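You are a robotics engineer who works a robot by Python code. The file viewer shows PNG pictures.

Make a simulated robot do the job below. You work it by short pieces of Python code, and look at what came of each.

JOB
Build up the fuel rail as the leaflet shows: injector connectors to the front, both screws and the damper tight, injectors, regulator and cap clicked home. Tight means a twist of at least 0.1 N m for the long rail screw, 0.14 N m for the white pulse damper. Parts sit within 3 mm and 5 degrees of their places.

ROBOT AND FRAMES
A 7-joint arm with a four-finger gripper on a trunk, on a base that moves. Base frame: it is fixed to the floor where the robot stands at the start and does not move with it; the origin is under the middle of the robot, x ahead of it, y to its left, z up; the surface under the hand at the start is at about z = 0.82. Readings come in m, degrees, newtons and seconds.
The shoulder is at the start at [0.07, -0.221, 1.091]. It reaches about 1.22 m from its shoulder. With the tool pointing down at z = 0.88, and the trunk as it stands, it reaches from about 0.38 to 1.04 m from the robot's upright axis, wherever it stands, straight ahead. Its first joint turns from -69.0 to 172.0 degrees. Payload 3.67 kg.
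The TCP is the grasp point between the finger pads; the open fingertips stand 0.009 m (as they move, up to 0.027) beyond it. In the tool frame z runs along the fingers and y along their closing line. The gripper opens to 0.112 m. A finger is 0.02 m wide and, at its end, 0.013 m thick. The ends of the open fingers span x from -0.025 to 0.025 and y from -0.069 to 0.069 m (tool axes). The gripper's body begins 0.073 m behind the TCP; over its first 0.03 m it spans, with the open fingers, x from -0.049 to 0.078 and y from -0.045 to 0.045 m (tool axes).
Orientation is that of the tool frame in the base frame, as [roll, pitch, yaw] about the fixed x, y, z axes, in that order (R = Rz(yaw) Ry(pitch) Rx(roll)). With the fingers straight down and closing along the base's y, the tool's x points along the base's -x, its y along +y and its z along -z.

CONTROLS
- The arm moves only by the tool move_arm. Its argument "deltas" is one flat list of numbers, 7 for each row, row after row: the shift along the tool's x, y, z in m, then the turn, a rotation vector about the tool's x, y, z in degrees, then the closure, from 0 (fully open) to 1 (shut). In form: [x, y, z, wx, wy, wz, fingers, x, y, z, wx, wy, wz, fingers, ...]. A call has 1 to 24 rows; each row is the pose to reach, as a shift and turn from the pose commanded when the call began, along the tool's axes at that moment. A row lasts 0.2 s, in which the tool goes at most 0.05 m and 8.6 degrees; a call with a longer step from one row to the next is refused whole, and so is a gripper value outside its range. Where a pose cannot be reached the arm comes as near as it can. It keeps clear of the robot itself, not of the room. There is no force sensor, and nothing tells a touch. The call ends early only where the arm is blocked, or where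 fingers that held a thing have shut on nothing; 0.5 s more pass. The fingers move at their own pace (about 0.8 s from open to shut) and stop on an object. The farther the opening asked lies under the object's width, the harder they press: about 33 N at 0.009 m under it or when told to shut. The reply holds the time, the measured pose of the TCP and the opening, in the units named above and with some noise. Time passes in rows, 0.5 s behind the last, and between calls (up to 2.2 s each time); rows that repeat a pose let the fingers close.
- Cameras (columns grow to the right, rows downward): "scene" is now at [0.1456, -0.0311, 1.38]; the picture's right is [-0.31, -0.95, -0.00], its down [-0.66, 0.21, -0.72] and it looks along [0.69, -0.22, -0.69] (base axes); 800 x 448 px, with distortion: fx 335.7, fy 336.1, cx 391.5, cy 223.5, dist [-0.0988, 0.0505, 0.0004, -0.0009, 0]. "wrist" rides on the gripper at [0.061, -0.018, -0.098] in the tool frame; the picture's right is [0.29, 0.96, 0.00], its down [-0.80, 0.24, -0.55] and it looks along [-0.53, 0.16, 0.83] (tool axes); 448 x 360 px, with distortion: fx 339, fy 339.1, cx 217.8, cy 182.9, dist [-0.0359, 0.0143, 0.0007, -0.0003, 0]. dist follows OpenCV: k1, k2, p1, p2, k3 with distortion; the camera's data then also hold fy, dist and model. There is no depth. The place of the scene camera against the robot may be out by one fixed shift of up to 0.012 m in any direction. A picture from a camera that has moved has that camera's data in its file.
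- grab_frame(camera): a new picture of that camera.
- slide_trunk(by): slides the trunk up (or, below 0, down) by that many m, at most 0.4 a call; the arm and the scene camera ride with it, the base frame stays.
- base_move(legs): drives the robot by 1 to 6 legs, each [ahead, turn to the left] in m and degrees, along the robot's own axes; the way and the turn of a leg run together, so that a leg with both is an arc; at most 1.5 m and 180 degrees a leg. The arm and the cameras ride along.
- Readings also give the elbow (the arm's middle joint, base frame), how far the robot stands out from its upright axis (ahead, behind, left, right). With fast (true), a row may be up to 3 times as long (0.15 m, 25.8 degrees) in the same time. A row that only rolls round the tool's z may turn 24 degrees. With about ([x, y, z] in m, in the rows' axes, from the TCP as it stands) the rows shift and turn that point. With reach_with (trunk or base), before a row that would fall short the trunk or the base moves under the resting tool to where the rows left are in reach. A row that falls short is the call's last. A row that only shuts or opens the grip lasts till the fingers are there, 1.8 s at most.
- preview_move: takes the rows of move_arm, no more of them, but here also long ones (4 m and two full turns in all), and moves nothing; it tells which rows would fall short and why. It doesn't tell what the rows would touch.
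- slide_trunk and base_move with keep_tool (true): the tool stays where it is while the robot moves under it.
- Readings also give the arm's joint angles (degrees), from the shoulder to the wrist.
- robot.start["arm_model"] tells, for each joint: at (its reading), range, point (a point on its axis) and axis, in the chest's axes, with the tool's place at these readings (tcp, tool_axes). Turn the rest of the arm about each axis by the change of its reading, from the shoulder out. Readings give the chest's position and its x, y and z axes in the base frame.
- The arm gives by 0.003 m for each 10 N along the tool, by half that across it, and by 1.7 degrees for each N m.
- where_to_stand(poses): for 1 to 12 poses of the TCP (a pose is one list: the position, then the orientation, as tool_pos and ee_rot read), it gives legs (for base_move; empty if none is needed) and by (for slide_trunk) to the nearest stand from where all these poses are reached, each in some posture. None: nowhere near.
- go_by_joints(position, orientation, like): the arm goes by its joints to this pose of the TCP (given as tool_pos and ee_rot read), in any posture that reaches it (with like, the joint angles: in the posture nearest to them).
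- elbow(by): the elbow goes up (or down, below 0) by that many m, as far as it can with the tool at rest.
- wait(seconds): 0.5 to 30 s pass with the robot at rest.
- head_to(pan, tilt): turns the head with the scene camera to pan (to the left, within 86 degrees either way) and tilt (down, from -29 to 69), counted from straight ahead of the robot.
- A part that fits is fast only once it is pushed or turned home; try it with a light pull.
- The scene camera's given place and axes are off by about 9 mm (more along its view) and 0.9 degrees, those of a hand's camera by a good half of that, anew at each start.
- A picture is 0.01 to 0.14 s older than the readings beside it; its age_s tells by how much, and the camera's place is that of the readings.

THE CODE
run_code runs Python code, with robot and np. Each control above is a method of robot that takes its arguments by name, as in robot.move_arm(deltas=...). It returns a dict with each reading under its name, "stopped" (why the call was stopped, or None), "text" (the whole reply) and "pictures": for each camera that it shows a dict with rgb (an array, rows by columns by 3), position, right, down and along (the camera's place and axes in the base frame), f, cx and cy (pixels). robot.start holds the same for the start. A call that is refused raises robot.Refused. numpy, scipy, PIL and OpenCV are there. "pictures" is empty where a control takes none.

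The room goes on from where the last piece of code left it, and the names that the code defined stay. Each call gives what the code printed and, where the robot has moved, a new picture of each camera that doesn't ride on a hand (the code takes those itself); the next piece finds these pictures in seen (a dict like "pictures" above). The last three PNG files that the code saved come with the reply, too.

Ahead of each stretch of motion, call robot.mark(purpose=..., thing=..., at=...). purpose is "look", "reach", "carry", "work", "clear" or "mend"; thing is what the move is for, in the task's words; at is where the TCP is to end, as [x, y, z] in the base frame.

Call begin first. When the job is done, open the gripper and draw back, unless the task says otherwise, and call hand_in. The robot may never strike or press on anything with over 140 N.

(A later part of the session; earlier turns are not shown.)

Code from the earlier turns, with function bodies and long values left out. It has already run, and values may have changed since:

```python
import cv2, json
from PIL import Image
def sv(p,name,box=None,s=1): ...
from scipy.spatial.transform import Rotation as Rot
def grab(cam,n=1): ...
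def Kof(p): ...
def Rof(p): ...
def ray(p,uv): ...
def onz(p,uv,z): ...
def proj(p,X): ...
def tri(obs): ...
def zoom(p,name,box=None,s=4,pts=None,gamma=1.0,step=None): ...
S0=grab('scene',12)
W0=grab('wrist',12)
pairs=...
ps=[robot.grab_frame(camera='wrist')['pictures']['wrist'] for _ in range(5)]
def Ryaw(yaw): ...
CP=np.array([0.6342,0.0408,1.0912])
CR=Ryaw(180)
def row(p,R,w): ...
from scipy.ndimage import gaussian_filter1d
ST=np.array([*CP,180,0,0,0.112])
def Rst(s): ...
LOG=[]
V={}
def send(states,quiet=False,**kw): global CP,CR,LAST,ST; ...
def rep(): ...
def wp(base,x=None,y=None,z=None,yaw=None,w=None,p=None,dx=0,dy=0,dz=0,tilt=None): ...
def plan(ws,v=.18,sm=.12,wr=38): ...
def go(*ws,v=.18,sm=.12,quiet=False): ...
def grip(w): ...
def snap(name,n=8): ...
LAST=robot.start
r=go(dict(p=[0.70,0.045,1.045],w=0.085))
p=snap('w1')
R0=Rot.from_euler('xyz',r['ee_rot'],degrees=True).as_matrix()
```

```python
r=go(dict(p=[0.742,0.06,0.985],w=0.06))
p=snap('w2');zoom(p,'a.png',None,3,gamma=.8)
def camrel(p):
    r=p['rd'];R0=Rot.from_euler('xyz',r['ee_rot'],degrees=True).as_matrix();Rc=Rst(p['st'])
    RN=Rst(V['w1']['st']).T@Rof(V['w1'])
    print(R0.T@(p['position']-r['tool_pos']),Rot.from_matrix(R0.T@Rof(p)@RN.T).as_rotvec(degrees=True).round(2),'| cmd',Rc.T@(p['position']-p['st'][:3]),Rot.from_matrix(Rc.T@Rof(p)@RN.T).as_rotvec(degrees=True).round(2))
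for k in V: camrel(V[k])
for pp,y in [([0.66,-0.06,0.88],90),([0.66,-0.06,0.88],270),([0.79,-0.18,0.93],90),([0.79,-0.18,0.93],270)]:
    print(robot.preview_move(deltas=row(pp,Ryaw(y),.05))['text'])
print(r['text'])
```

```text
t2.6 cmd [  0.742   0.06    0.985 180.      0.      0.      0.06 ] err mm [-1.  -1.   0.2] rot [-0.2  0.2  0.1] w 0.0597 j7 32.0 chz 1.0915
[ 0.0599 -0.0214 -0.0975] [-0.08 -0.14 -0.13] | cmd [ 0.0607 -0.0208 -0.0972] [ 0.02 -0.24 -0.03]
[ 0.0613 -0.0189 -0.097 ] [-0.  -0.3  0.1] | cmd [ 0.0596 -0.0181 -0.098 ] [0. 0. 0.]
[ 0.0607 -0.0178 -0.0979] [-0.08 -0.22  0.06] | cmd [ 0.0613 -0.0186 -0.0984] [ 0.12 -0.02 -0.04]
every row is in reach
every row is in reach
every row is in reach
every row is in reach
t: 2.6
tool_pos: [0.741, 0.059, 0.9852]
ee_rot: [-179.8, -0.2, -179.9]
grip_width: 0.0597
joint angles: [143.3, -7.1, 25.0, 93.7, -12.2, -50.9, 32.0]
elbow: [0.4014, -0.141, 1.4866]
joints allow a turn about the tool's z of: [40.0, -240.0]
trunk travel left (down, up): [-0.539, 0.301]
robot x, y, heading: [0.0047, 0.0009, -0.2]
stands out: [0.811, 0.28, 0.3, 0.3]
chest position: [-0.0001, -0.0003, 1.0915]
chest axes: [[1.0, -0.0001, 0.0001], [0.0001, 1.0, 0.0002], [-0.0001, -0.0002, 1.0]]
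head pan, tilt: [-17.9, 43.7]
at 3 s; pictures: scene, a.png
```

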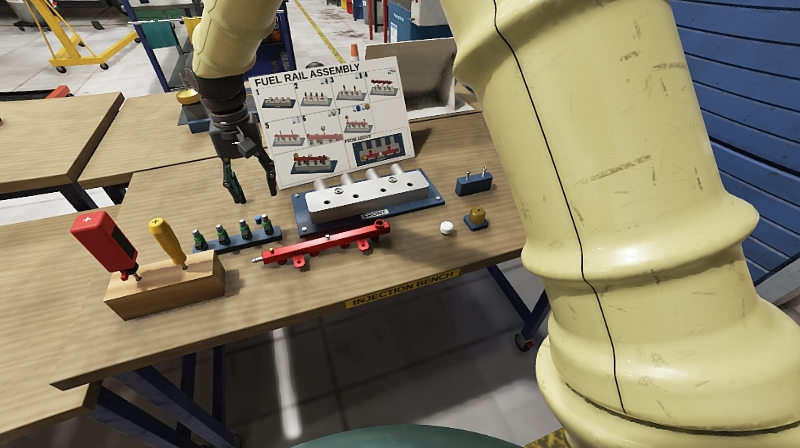

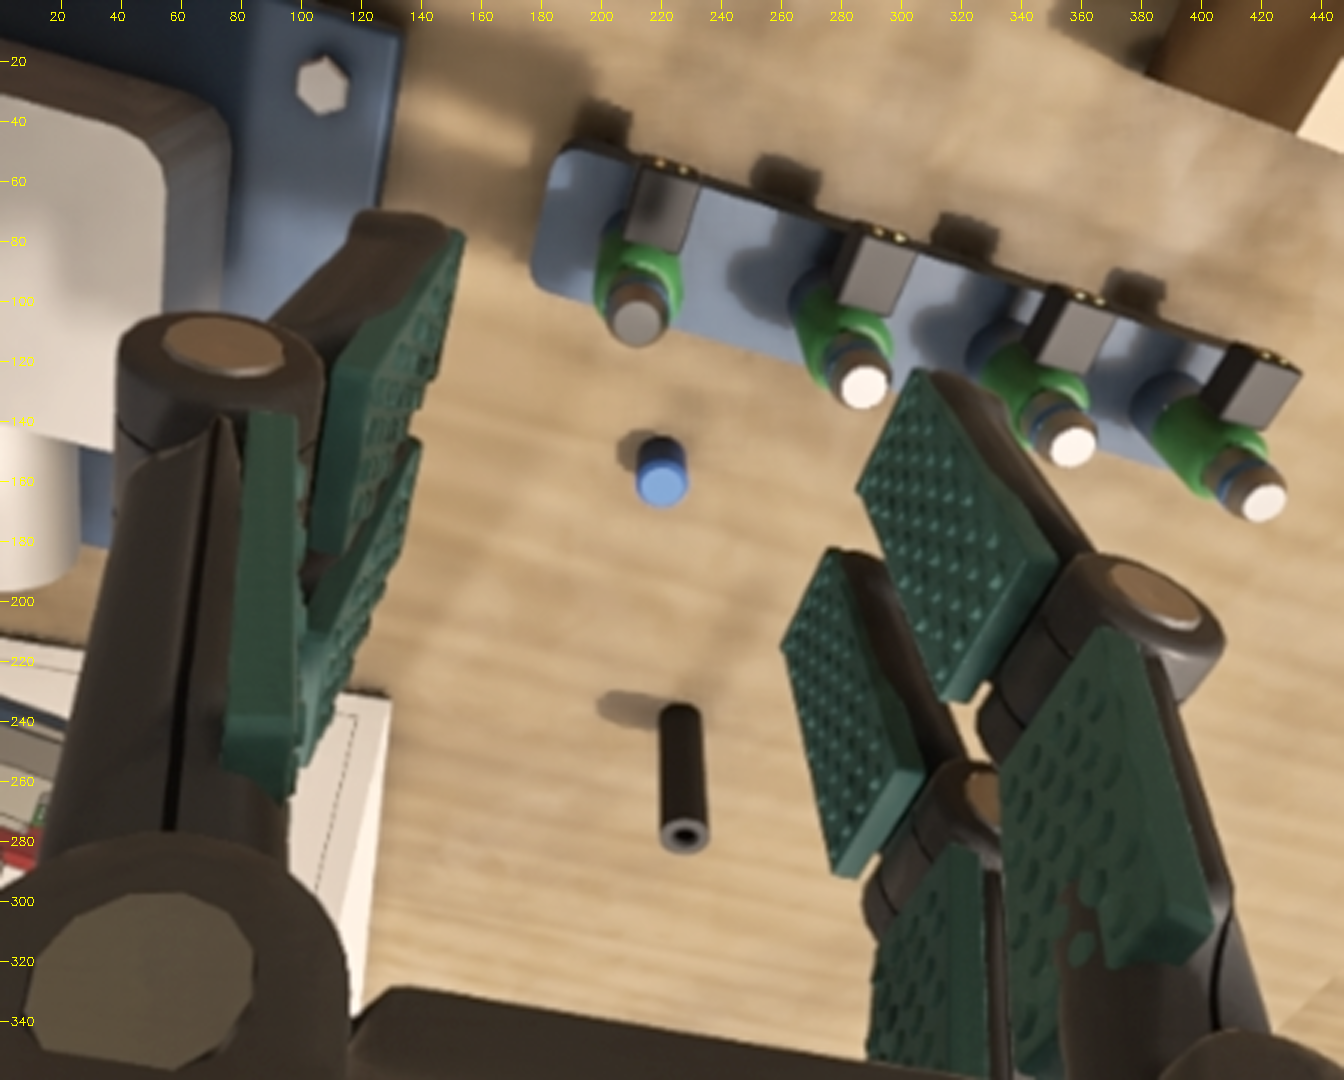

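```python
from scipy.optimize import least_squares
from scipy.ndimage import map_coordinates
S1=grab('scene',16);zoom(S1,'b.png',(245,50,425,195),8)
def samp(im,uv):
    return np.stack([map_coordinates(im[:,:,c].astype(float),[uv[...,1],uv[...,0]],order=3,mode='nearest') for c in range(3)],-1)
def circ(X,r,n=48,R=np.eye(3)):
    a=np.linspace(0,2*np.pi,n,endpoint=False);return np.array(X)+r*np.c_[np.cos(a),np.sin(a),0*a]@R.T
def fitcirc(p,uv,z,r,rng=2.0,sign=0,scale=True):
    uv=np.array(uv,float);k=1
    for it in range(3):
        X=onz(p,uv,z);c=proj(p,circ(X,r*k));t=np.roll(c,-1,0)-np.roll(c,1,0);n=np.c_[t[:,1],-t[:,0]];n/=np.linalg.norm(n,axis=1)[:,None]
        n*=np.sign(np.sum(n*(c-uv),1))[:,None]
        s=np.arange(-rng,rng+.01,.1);I=samp(p['rgb'],c[:,None]+n[:,None]*s[None,:,None]);G=np.gradient(I,axis=1)
        g=np.linalg.norm(G,axis=2) if sign==0 else sign*G.sum(2)
        j=g.argmax(1);d=s[j];w=np.clip(g.max(1),0,None);w=np.minimum(w/np.median(w),1.2)*((j>0)&(j<len(s)-1))
        A=np.c_[n,np.sum(n*(c-uv),1)*(1 if scale else 0)]
        x=least_squares(lambda x:np.r_[w*(A@x-d),x[2]*.3],np.zeros(3),loss='cauchy',f_scale=.25).x
        uv=uv+x[:2];k*=1+x[2];rng=max(1.2,rng*.7)
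    return uv,r*k,float(np.median(np.abs(A@x-d)))
def corner(p,uv,w=3):
    g=cv2.cvtColor(p['rgb'],cv2.COLOR_RGB2GRAY)
    return cv2.cornerSubPix(g,np.array(uv,np.float32).reshape(1,1,2),(w,w),(-1,-1),(3,40,1e-3)).ravel().astype(float)
OB={} # (view,feat)->(uv,sigma)
FE={'injA':(.88,.0048,-1),'injB':(.88,.0048,-1),'injC':(.88,.0048,-1),'injD':(.88,.0048,-1),'cap':(.835,.0058,0),'sp1':(.865,.0028,1),'boltFL':(.835,.0056,-1),'boltBL':(.835,.0056,-1),'valve':(.86,.0032,-1)}
init={'w0':{'injA':(200,168.2),'injB':(245,179.5),'injC':(288.5,190.2),'injD':(329.3,200.3),'cap':(207.7,192.3),'sp1':(213.6,269.9),'boltFL':(136.3,115.2),'boltBL':(120,207.3),'valve':(221,81.6)},
'w1':{'injA':(214,131),'injB':(270.3,146),'cap':(219.8,168.5),'sp1':(226.3,262.7),'boltFL':(133.8,69),'boltBL':(114.3,188),'valve':(242,16.7)},
'w2':{'injA':(212,107.3),'injB':(287.6,128.3),'injC':(357.2,148.3),'injD':(420.7,167),'cap':(220,160.6),'sp1':(227.8,278),'boltFL':(107,28.2)}}
for v in init:
    for f,uv in init[v].items():
        z,r_,sg=FE[f];u,rr,e=fitcirc(V[v],uv,z,r_,sign=sg);OB[v,f]=(u,.2);print(v,f,u-uv,round(rr*1e3,2),round(e,2))
for v,f,uv in [('w0','blk',(324,136)),('w1','blk',(372.5,86.5)),('w2','blk',(431.5,44.5)),('w0','leaf',(145.5,238.5)),('w1','leaf',(145,227)),('w2','leaf',(129.5,233)),('w0','plFL',(152.5,104)),('w1','plFL',(154,55)),('w2','plFL',(135,11))]:
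    u=corner(V[v],uv);OB[v,f]=(u,.5);print(v,f,u-uv)
```

```text
w0 injA [ 0.1245 -0.1321] 4.73 0.1
w0 injB [ 0.2828 -0.1291] 4.85 0.09
w0 injC [-0.0496 -0.0938] 4.81 0.1
w0 injD [0.2146 0.1235] 4.73 0.08
w0 cap [ 0.8555 -0.0908] 6.68 0.19
w0 sp1 [0.0408 0.482 ] 4.04 0.14
w0 boltFL [-0.2571  0.4883] 5.38 0.15
w0 boltBL [-0.2636  0.6071] 5.51 0.12
w0 valve [0.038  0.3937] 3.1 0.1
w1 injA [-0.0185 -0.0772] 4.8 0.09
w1 injB [-0.0276  0.1481] 4.82 0.05
w1 cap [0.69  0.763] 6.42 0.16
w1 sp1 [0.0497 0.5414] 3.9 0.1
w1 boltFL [-0.2952 -0.0216] 5.26 0.11
w1 boltBL [0.0969 0.1165] 5.69 0.19
w1 valve [0.1515 0.3076] 3.09 0.1
w2 injA [-0.0278  0.0279] 4.73 0.12
w2 injB [0.0245 0.4605] 4.85 0.09
w2 injC [0.002  0.4841] 4.88 0.09
w2 injD [0.3731 0.2965] 4.82 0.1
w2 cap [0.4469 1.5522] 6.37 0.14
w2 sp1 [0.0603 0.7987] 4.26 0.09
w2 boltFL [0.114  0.3692] 5.6 0.29
w0 blk [-0.3387 -1.2439]
w1 blk [ 0.0278 -0.1084]
w2 blk [-0.0078 -0.2862]
w0 leaf [0.041  0.4316]
w1 leaf [-0.1673  0.4304]
w2 leaf [0.0423 0.1086]
w0 plFL [0.6283 0.7849]
w1 plFL [0.0602 2.6831]
w2 plFL [-2.0061  2.3285]
at 3 s; pictures: b.png
```

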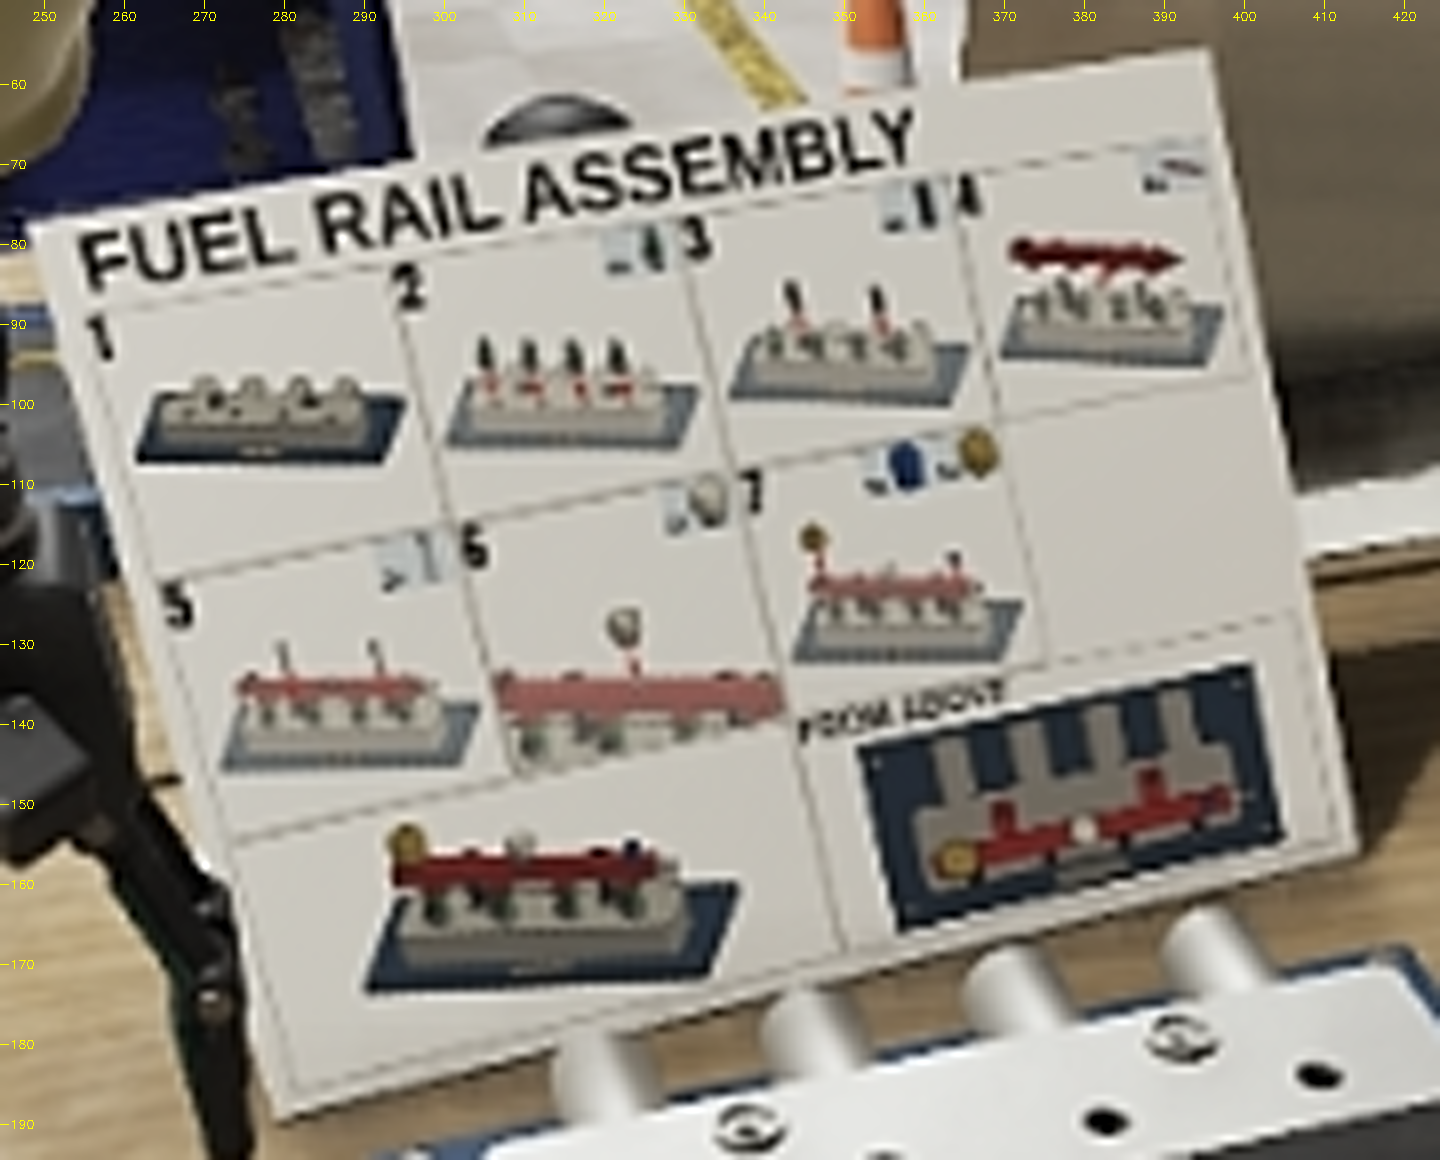

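```python
def mont(ims,name,cols=None):
    cols=cols or len(ims);h=max(i.shape[0] for i in ims);w=max(i.shape[1] for i in ims);rows=-(-len(ims)//cols)
    M=np.zeros((rows*h,cols*w,3),np.uint8)
    for k,i in enumerate(ims):M[k//cols*h:k//cols*h+i.shape[0],k%cols*w:k%cols*w+i.shape[1]]=i
    Image.fromarray(M).save(name)
mont([zoom(V['w0'],None,(10,50,100,200),7,gamma=.6),zoom(V['w0'],None,(305,140,400,290),7,gamma=.6)],'a.png')
mont([zoom(V['w1'],None,(45,55,135,205),7,gamma=.6),zoom(V['w1'],None,(275,125,370,275),7,gamma=.6)],'b.png')
mont([zoom(V['w2'],None,(90,60,180,210),7,gamma=.6),zoom(V['w2'],None,(250,110,360,260),7,gamma=.6)],'c.png')
```

```text
at 3 s; pictures: a.png, b.png, c.png
```

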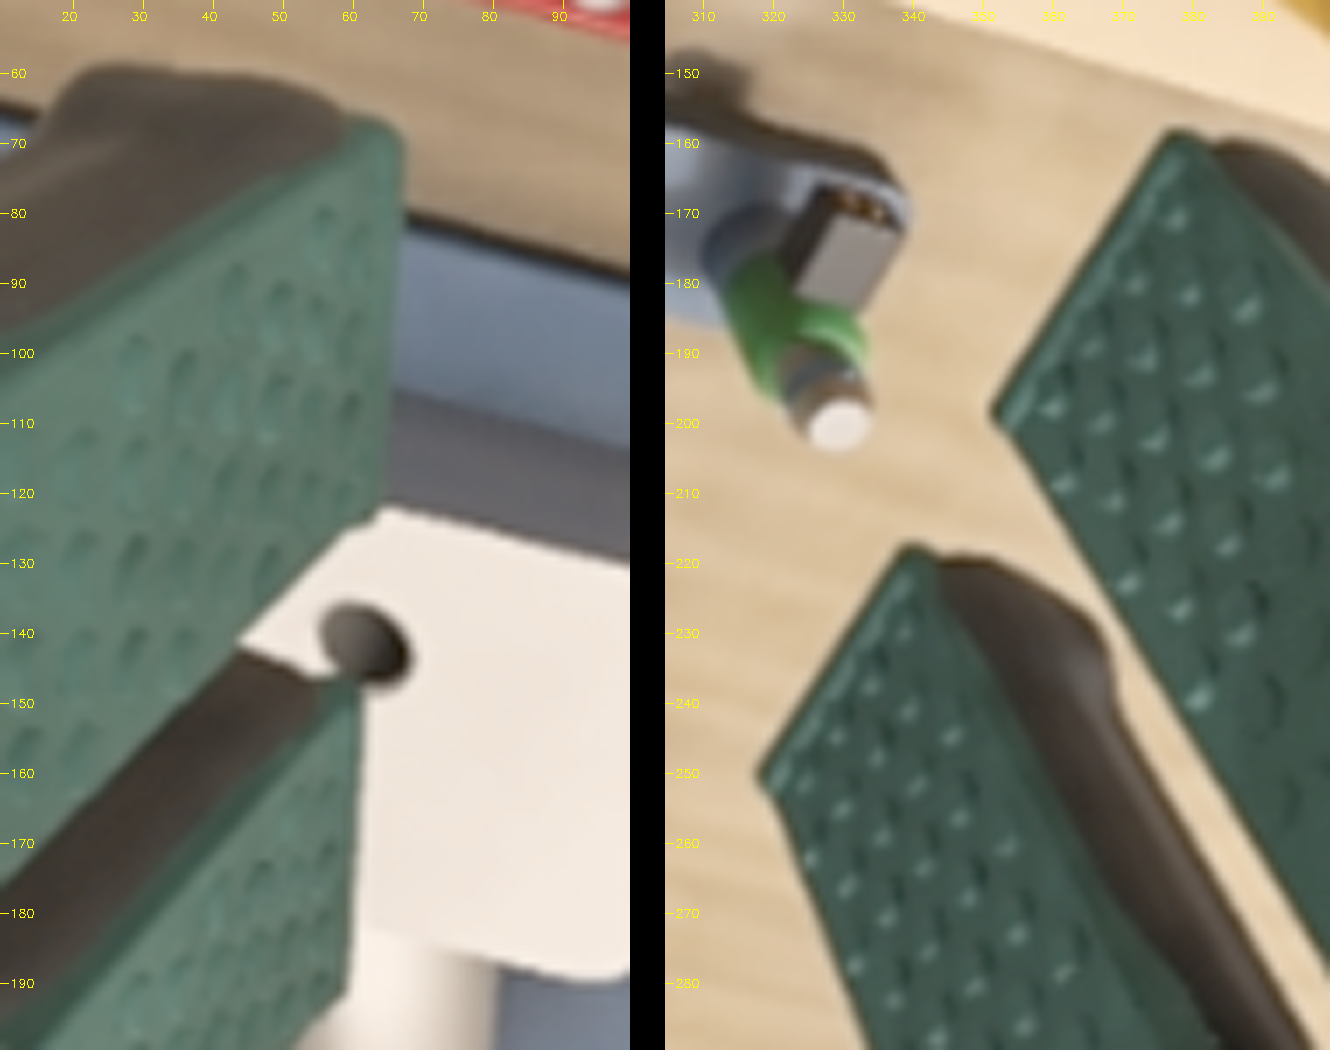

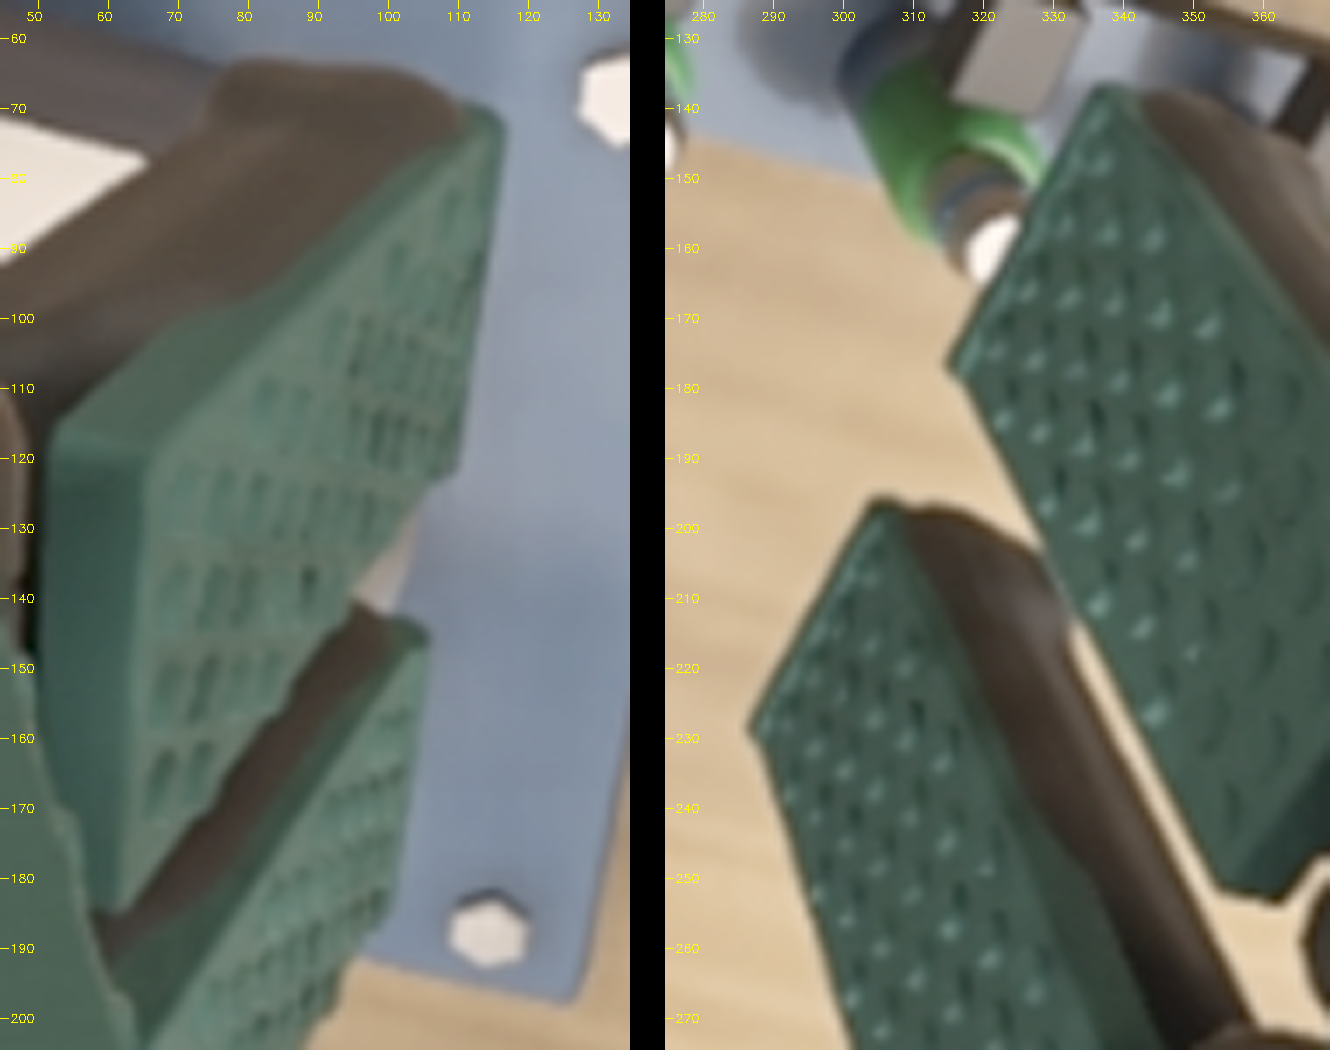

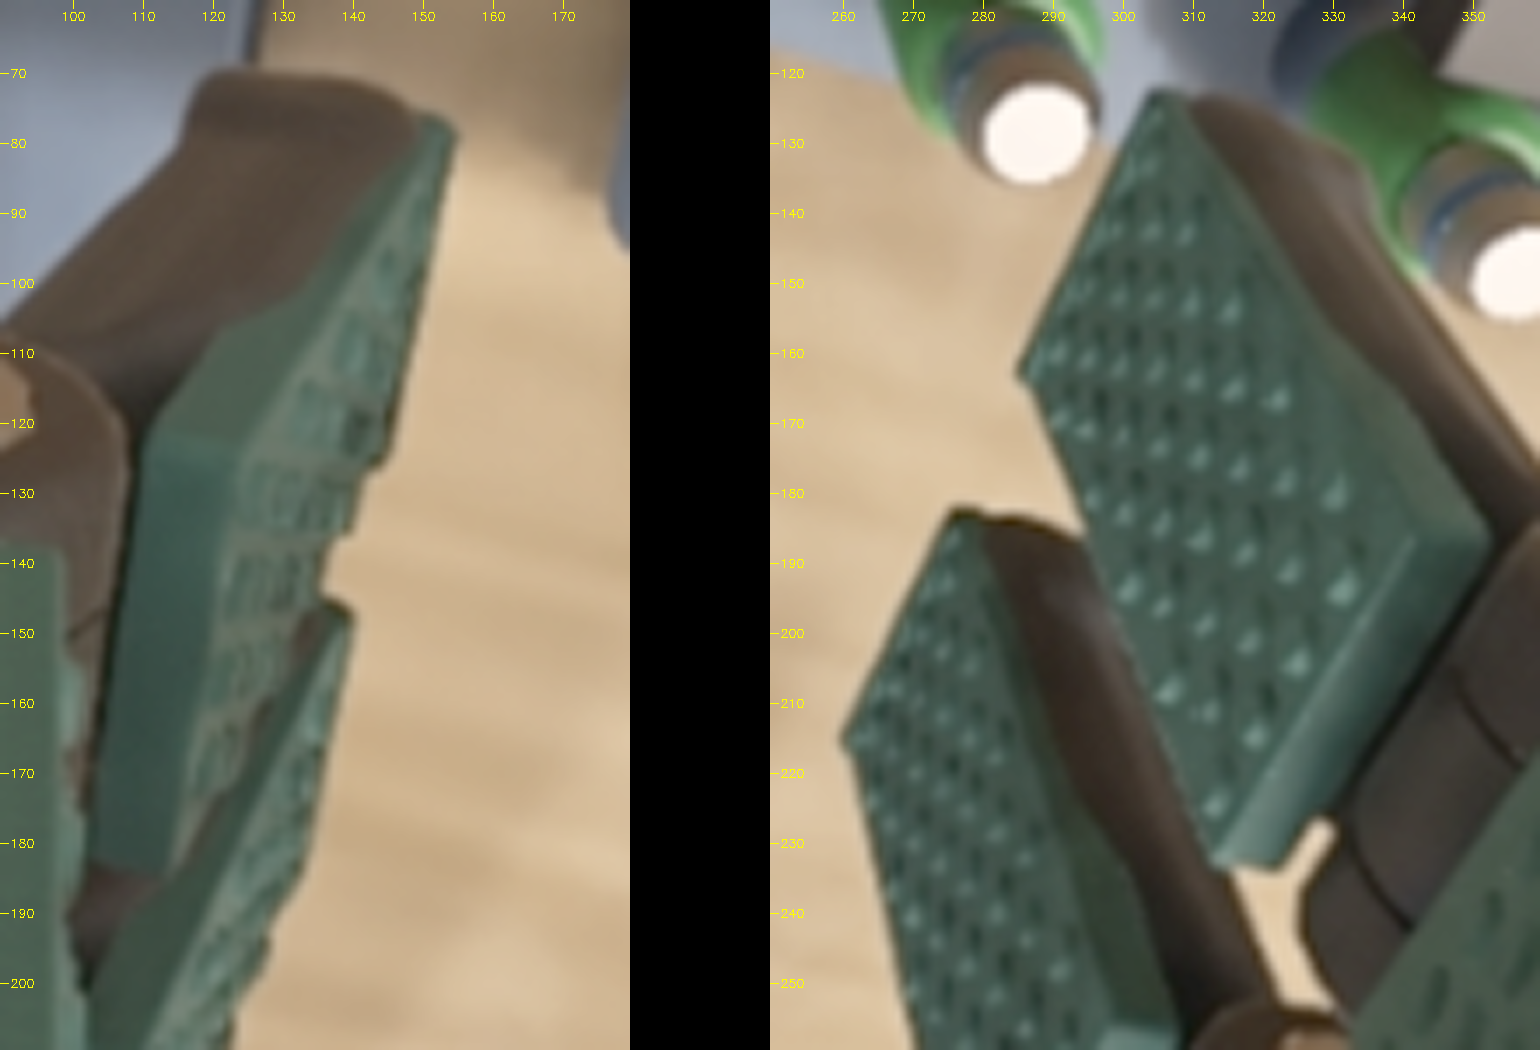

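```python
FING={'w0':[(67.5,68.5),(64.3,123),(62,146.5),(59.3,191),(376.6,157.7),(350.6,198.5),(338.6,216.6),(317.2,250.3)],
'w1':[(117,72),(109.8,122),(106.2,144.7),(100,185),(336.2,136.2),(314.3,176.7),(304,195.3),(285.8,228.8)],
'w2':[(155.2,77.8),(144.7,125.7),(140.4,147),(132.6,184.6),(303.8,122),(284.4,163),(275.2,181.8),(259.2,215.3)]}
for v in('w0','w1','w2'): OB.pop((v,'plFL'),None)
for k in list(OB):
    if k[1] in('cap',):OB[k]=(OB[k][0],.6)
    if k[1] in('boltFL','boltBL'):OB[k]=(OB[k][0],.35)
TN=np.array([0.061,-0.018,-0.098]);al=-TN/np.linalg.norm(TN)
RN=Rot.from_rotvec([0.0,-0.2,0],degrees=True).as_matrix()@Rst(V['w1']['st']).T@Rof(V['w1'])
for p in V.values(): p.setdefault('raw',(p['position'].copy(),Rof(p)))
S0.setdefault('raw',(S0['position'].copy(),Rof(S0)))
def pc(p,Xc):
    x=Xc[...,0]/Xc[...,2];y=Xc[...,1]/Xc[...,2];r2=x*x+y*y;k1,k2,p1,p2,k3=p['dist'];d=1+k1*r2+k2*r2*r2
    return np.stack([p['f']*(x*d+2*p1*x*y+p2*(r2+2*x*x))+p['cx'],p['fy']*(y*d+p1*(r2+2*y*y)+2*p2*x*y)+p['cy']],-1)
def rv(x): return Rot.from_rotvec(x,degrees=True).as_matrix()
def lg(R): return Rot.from_matrix(R).as_rotvec(degrees=True)
def setcam(p,t,R): p['position']=np.array(t);p['right'],p['down'],p['along']=R[:,0].copy(),R[:,1].copy(),R[:,2].copy()
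HE=np.zeros(6);SC=np.zeros(6);PT={};SOB={};SAMEZ=[['injA','injB','injC','injD'],['boltFL','boltBL','boltFR','boltBR'],['h1','h2','h3','h4'],['b1','b2']]
def setview(p,d=None):
    if d is not None:p['d']=np.array(d)
    d=p.setdefault('d',np.zeros(6));P=p['st'][:3]+d[:3]*1e-3;R=rv(d[3:])@Rst(p['st']);p['P']=P;p['R']=R
    setcam(p,P+R@(TN+HE[:3]*1e-3),R@rv(HE[3:])@RN)
SIG=[.5,.1]
def BA(verbose=True):
    global HE,SC,FP
    vs=sorted({v for v,f in OB});cnt={}
    for v,f in OB:cnt[f]=cnt.get(f,0)+1
    for f in SOB:cnt[f]=cnt.get(f,0)+1
    fs=sorted(f for f in cnt if cnt[f]>1 or any(f in g for g in SAMEZ));fv=sorted(FING)
    for v in vs:setview(V[v])
    for f in fs:
        if f not in PT:
            o=[(V[v],OB[v,g][0]) for v,g in OB if g==f]+([(S0,SOB[f][0])] if f in SOB else [])
            PT[f]=onz(*o[0],FE.get(f,(.85,))[0])
    x0=np.r_[HE,SC,np.concatenate([V[v]['d'] for v in vs]),np.concatenate([PT[f]*1e3 for f in fs]),25,5,0,np.concatenate([[V[v]['rd']['grip_width']*500,18] for v in fv])]
    a=12+6*len(vs);b=a+3*len(fs);pre=[];lab=[]
    for v in vs:
        p=V[v];ff=[f for f in fs if (v,f) in OB];Rc=Rst(p['st']);r=p['rd']
        m1=np.r_[(np.array(r['tool_pos'])-p['st'][:3])*1e3,lg(Rot.from_euler('xyz',r['ee_rot'],degrees=True).as_matrix()@Rc.T)]
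        R2=p['raw'][1]@RN.T;m2=np.r_[(p['raw'][0]-R2@TN-p['st'][:3])*1e3,lg(R2@Rc.T)]
        pre.append(([fs.index(f) for f in ff],np.array([OB[v,f][0] for f in ff]).reshape(-1,2),np.array([OB[v,f][1] for f in ff]).reshape(-1,1),Rc,m1,m2));lab+=[(v,f) for f in ff]
    sf=[f for f in fs if f in SOB];lab+=[('S',f) for f in sf]
    def res(x):
        T=TN+x[:3]*1e-3;Rh=rv(x[3:6])@RN;X=x[a:b].reshape(-1,3)*1e-3;o=[];q=[x[:3]/4,x[3:6]/.4,x[6:9]/10,x[9:12]/.7]
        D=x[12:a].reshape(-1,6);RR=rv(D[:,3:])
        for i,v in enumerate(vs):
            d=D[i];idx,uv,sg,Rc,m1,m2=pre[i];R=RR[i]@Rc;P=V[v]['st'][:3]+d[:3]*1e-3
            o.append(((pc(V[v],(X[idx]-P-R@T)@(R@Rh))-uv)/sg).ravel())
            k=V[v].get('loose',1);s2=np.array([.8,.8,.8,.13,.13,.13])
            q+=[d[:3]/SIG[0]/k,d[3:]/SIG[1]/k,(d-m1)/s2,(d-m2)/s2/1.3]
        if sf:o.append(((pc(S0,(X[[fs.index(f) for f in sf]]-S0['raw'][0]-x[6:9]*1e-3)@(rv(x[9:12])@S0['raw'][1]))-np.array([SOB[f][0] for f in sf]))/np.array([SOB[f][1] for f in sf])[:,None]).ravel())
        xo,xi,dy=x[b:b+3]
        for i,v in enumerate(fv):
            h,z=x[b+3+2*i:b+5+2*i];F=np.array([[xx,s*h,z] for s in(-1,1) for xx in(xo,xi,-xi,-xo)])*1e-3
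            o.append(np.nan_to_num((pc(V[v],(F-T)@Rh)-np.array(FING[v],float))/.6).ravel());q.append([(h-dy-V[v]['rd']['grip_width']*500)/.4])
            if v=='w0':q.append([(z-9)/.7])
        q.append([(xo-25)/.6,(xi-5)/1,dy/.7])
        for g in SAMEZ:
            ii=[fs.index(f) for f in g if f in fs]
            if len(ii)>1:q.append((X[ii,2]-X[ii,2].mean())*1e3/.1)
        q.append((X[:,2]-.86)/.2)
        return np.concatenate(o+q)
    s=least_squares(res,x0,loss='soft_l1',f_scale=2);x=s.x;C=np.sqrt(np.diag(np.linalg.pinv(s.jac.T@s.jac)))
    HE=x[:6];SC=x[6:12];FP=x[b:]
    for i,v in enumerate(vs):V[v]['d']=x[12+6*i:18+6*i]
    for p in V.values():setview(p)
    setcam(S0,S0['raw'][0]+SC[:3]*1e-3,rv(SC[3:])@S0['raw'][1])
    for i,f in enumerate(fs):PT[f]=x[a+3*i:a+3*i+3]*1e-3
    e=s.fun[:2*len(lab)].reshape(-1,2)
    print('HE',HE.round(2),C[:6].round(2),'SC',SC.round(2),'rms',e.std().round(2),'fing rms',s.fun[2*len(lab):2*len(lab)+16*len(fv)].std().round(2),FP.round(1))
    print('bad',[(l,r.round(1)) for l,r in zip(lab,e) if np.abs(r).max()>2.5])
    if verbose:
        for v in vs[-8:] if verbose is True else []:print(v,V[v]['d'].round(2))
        for i,f in enumerate(fs):
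            if verbose is True or f in verbose:print(f,PT[f],C[a+3*i:a+3*i+3].round(2))
BA()
for f,(a_,b_) in pairs.items():
    if f in FE: SOB[f]=(np.array(a_,float),.4)
SOB['blk']=(np.array([213,249.]),.6);SOB['leaf']=(np.array([279.3,189.7]),.6)
BA()
```

```text
HE [ 4.81 -1.68 -2.27 -0.49  0.14 -0.36] [0.84 0.54 1.41 0.18 0.19 0.1 ] SC [-0. -0.  0. -0. -0. -0.] rms 0.2 fing rms 0.56 [24.7  5.  -0.  56.   9.1 42.6 19.  29.9 24.2]
bad []
w0 [ 0.01  0.01  0.04  0.01 -0.05 -0.01]
w1 [0.42 0.31 0.04 0.01 0.14 0.02]
w2 [-0.42 -0.72 -0.03 -0.13  0.08  0.05]
blk [0.6764 0.1679 0.8857] [1.   1.13 2.24]
boltBL [ 0.8715 -0.0191  0.8327] [2.18 0.98 2.58]
boltFL [ 0.7351 -0.0202  0.8327] [1.26 0.83 2.58]
cap [0.8186 0.0886 0.824 ] [5.08 1.83 8.63]
injA [0.749  0.0602 0.8865] [1.09 0.57 1.92]
injB [0.7485 0.1104 0.8865] [1.09 0.68 1.92]
injC [0.748  0.1607 0.8865] [1.1  0.89 1.92]
injD [0.7475 0.2111 0.8865] [1.11 1.16 1.92]
leaf [0.9336 0.0239 0.8158] [10.03  1.09 10.65]
sp1 [0.9071 0.1227 0.8743] [4.95 1.9  4.88]
valve [0.6626 0.0565 0.8628] [1.03 0.6  2.37]
HE [ 4.59 -1.76 -2.03 -0.53  0.18 -0.38] [0.83 0.52 1.41 0.17 0.19 0.09] SC [-17.8    0.2    7.6   -0.33  -0.36  -0.91] rms 0.26 fing rms 0.56 [24.7  5.  -0.1 55.9  9.1 42.5 19.  29.8 24.2]
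bad []
w0 [ 0.13 -0.02 -0.01  0.   -0.06 -0.  ]
w1 [0.39 0.3  0.06 0.01 0.14 0.02]
w2 [-0.51 -0.66 -0.01 -0.13  0.1   0.05]
blk [0.6764 0.1679 0.8859] [0.99 1.02 2.09]
boltBL [ 0.8711 -0.0187  0.8329] [1.99 0.94 2.34]
boltFL [ 0.735  -0.0199  0.8329] [1.21 0.79 2.33]
cap [0.8147 0.0875 0.8305] [2.18 1.01 3.34]
injA [0.7488 0.0603 0.8867] [1.08 0.56 1.89]
injB [0.7483 0.1104 0.8867] [1.09 0.67 1.89]
injC [0.7478 0.1606 0.8867] [1.1  0.87 1.89]
injD [0.7473 0.2109 0.8867] [1.11 1.12 1.89]
leaf [0.9309 0.0243 0.8182] [5.73 1.02 5.98]
sp1 [0.9097 0.1238 0.8716] [3.99 1.58 3.93]
valve [0.6625 0.0565 0.8632] [1.   0.58 2.16]
at 3 s; pictures: none, as the robot has not moved
```

```python
def axis_sil(p,uv,xy):
    # closest approach of ray to vertical axis: radius and height
    d=ray(p,uv);o=p['position'];t=np.dot(np.array(xy[:2])-o[:2],d[:2])/np.dot(d[:2],d[:2]);X=o+t*d
    return round(float(np.linalg.norm(X[:2]-xy[:2])*1e3),1),round(float(X[2]),4)
def sideview(p,xy,z0,z1,hw=.03,s=10,gamma=.7,grid=True):
    # resample on the vertical plane through xy that faces the camera
    d=np.array(xy[:2])-p['position'][:2];d/=np.linalg.norm(d);e=np.array([d[1],-d[0],0])
    a=np.arange(-hw,hw,1e-3/s);z=np.arange(z1,z0,-1e-3/s);A,Z=np.meshgrid(a,z)
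    X=np.array([xy[0],xy[1],0])+A[...,None]*e+Z[...,None]*np.array([0,0,1.])
    uv=pc(p,(X-p['position'])@Rof(p)).astype(np.float32)
    im=cv2.remap((255*(p['rgb']/255.)**gamma).astype(np.uint8),uv[...,0],uv[...,1],cv2.INTER_CUBIC)
    for zz in np.arange(np.ceil(z0*200)/200,z1,.005):
        y=int((z1-zz)*1e3*s);cv2.line(im,(0,y),(10,y),(255,255,0),1);cv2.putText(im,'%.3f'%zz,(12,y+4),0,.4,(255,255,0),1)
        if grid:cv2.circle(im,(int(hw*1e3*s),y),1,(0,255,255),-1)
    return im
def topview(p,c,z,hw=.03,s=10,gamma=.8,hh=None,rs=()):
    # up = +x, left = +y
    hh=hh or hw;A,B=np.meshgrid(np.arange(hw,-hw,-1e-3/s),np.arange(hh,-hh,-1e-3/s))
    X=np.stack([c[0]+B,c[1]+A,0*A+z],-1);uv=pc(p,(X-p['position'])@Rof(p)).astype(np.float32)
    im=cv2.remap((255*(p['rgb']/255.)**gamma).astype(np.uint8),uv[...,0],uv[...,1],cv2.INTER_CUBIC)
    o=(int(round(hw*1e3*s)),int(round(hh*1e3*s)));cv2.drawMarker(im,o,(0,255,255),cv2.MARKER_CROSS,8,1)
    for r in rs:
        for a in np.linspace(0,2*np.pi,36,endpoint=False):cv2.circle(im,(int(round(o[0]+r*s*np.cos(a))),int(round(o[1]+r*s*np.sin(a)))),1,(0,255,255),-1)
    return im
mont([sideview(S0,PT['injB'],.81,.9,.02),sideview(V['w0'],PT['injD'],.81,.9,.025),sideview(V['w2'],PT['injD'],.81,.9,.025)],'a.png')
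mont([topview(V[v],(0.742,0.135),.875,.1,7,hh=.03) for v in('w0','w1','w2')],'b.png',1)
```

```text
at 3 s; pictures: a.png, b.png
```

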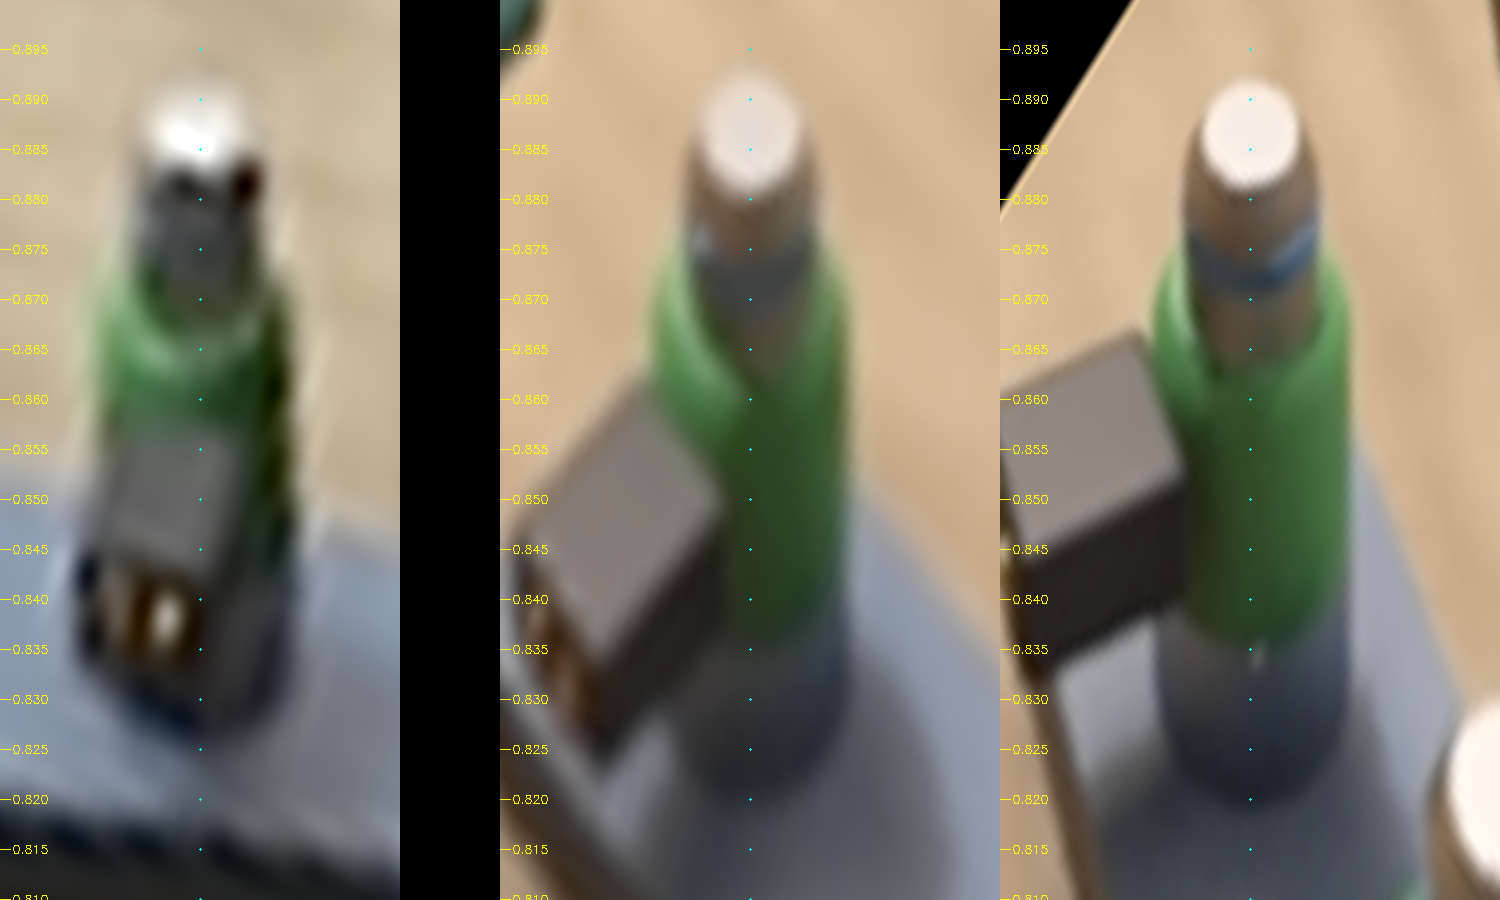

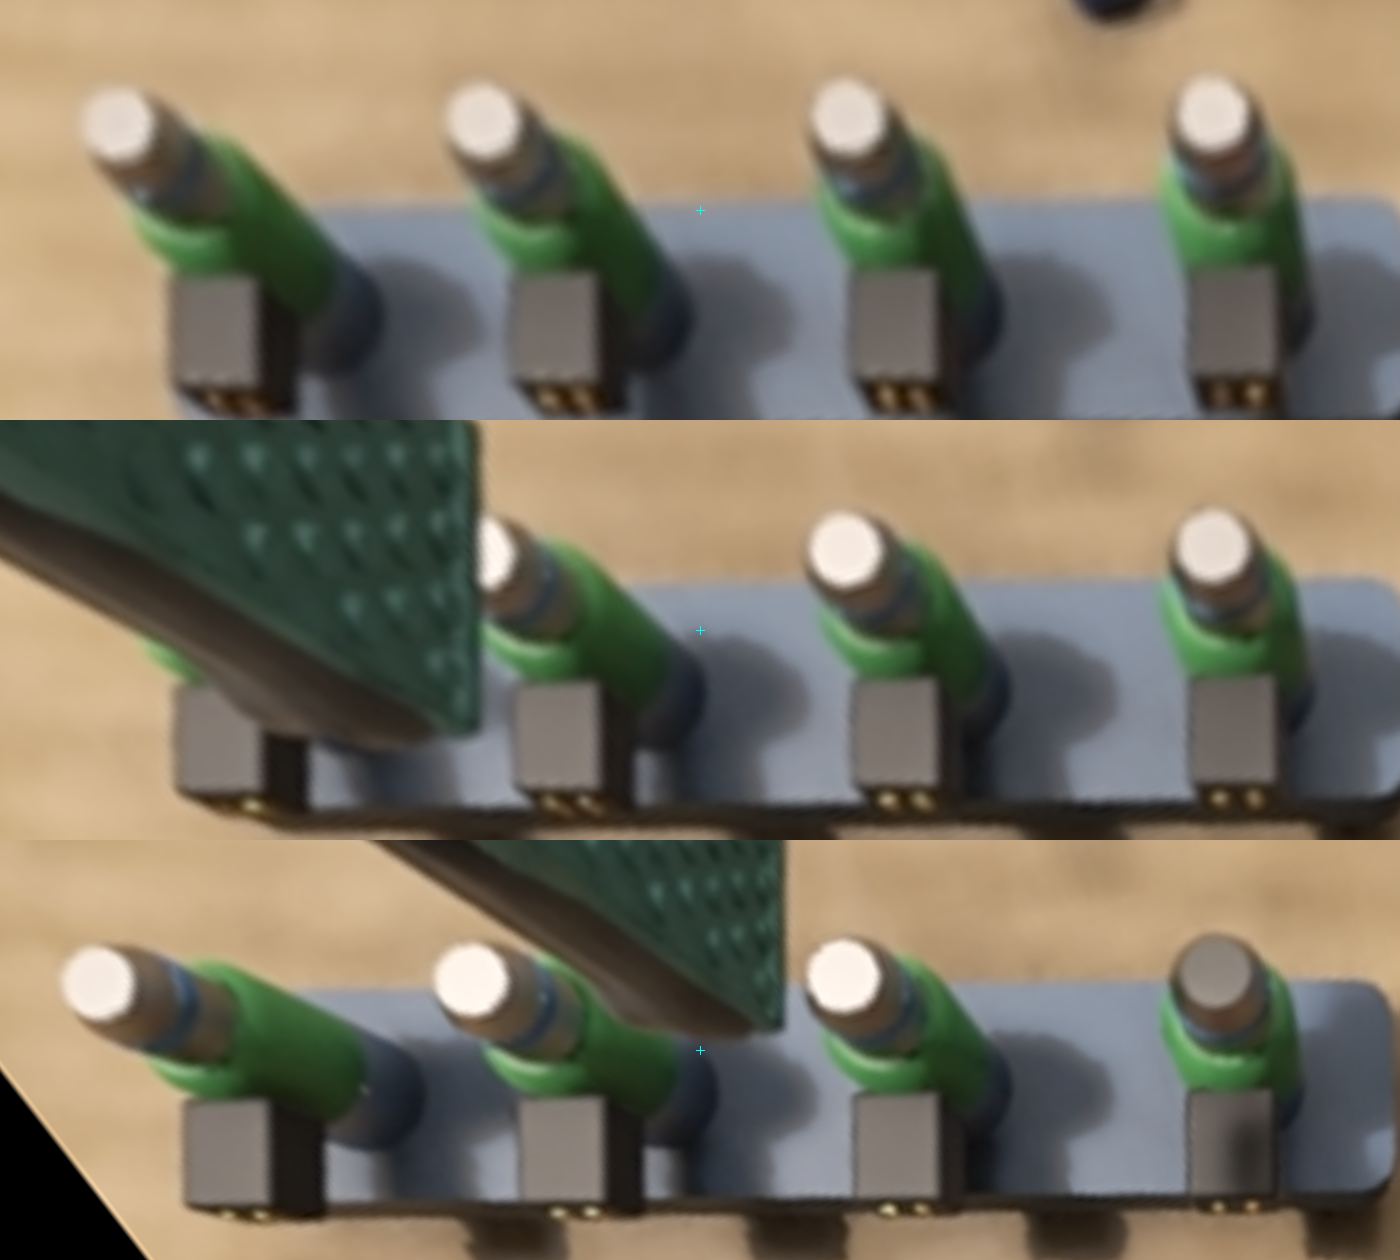

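```python
FE['sp1']=(.871,.0039,1);FE['cap']=(.832,.0063,0);FE['valve']=(.863,.0031,-1)
FS={'cap':.6,'boltFL':.35,'boltBL':.35,'boltFR':.35,'boltBR':.35}
def observe(v,fs=None,show=None):
    p=V[v];setview(p);pts=[];got=[]
    for f in fs or FE:
        if f not in PT:continue
        uv=proj(p,PT[f]);z,r_,sg=FE[f];Xc=(PT[f]-p['position'])@Rof(p)
        if Xc[2]<.03:continue
        m=r_*339/Xc[2]+3
        if not(m<uv[0]<448-m and m<uv[1]<325-m):continue
        try:u,rr,e=fitcirc(p,uv,PT[f][2],r_,rng=3.5,sign=sg)
        except Exception as ex:continue
        ok=e<.2 and abs(rr/r_-1)<.08 and np.linalg.norm(u-uv)<5
        if ok:OB[v,f]=(u,FS.get(f,.2));pts+=list(proj(p,circ(onz(p,u,PT[f][2]),rr,12)));got.append(f+str((u-uv).round(1)))
    print(v,*got)
    if show:zoom(p,show,None,3,pts if pts else None,.8)
robot.mark(purpose='reach',thing='first injector',at=[0.7488,0.0603,0.873])
go(dict(p=[0.7488,0.0603,0.927],w=0.038,yaw=180.5),v=.12)
snap('w3');observe('w3',show='a.png');BA()
```

```text
t3.9 cmd [  0.7488   0.0603   0.927  180.5      0.       0.       0.038 ] err mm [-1.1 -1.   0.1] rot [ 0.1 -0.1  0. ] w 0.0385 j7 32.5 chz 1.0914
w3 injA[1.2 1.8] injC[1.1 1.4]
Traceback (most recent call last):
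  File "code12", line 20, in <module>
    snap('w3');observe('w3',show='a.png');BA()
                                          ~~^^
  File "code10", line 41, in BA
    R2=p['raw'][1]@RN.T;m2=np.r_[(p['raw'][0]-R2@TN-p['st'][:3])*1e3,lg(R2@Rc.T)]
       ~^^^^^^^
KeyError: 'raw'
at 4 s; pictures: scene, a.png
```

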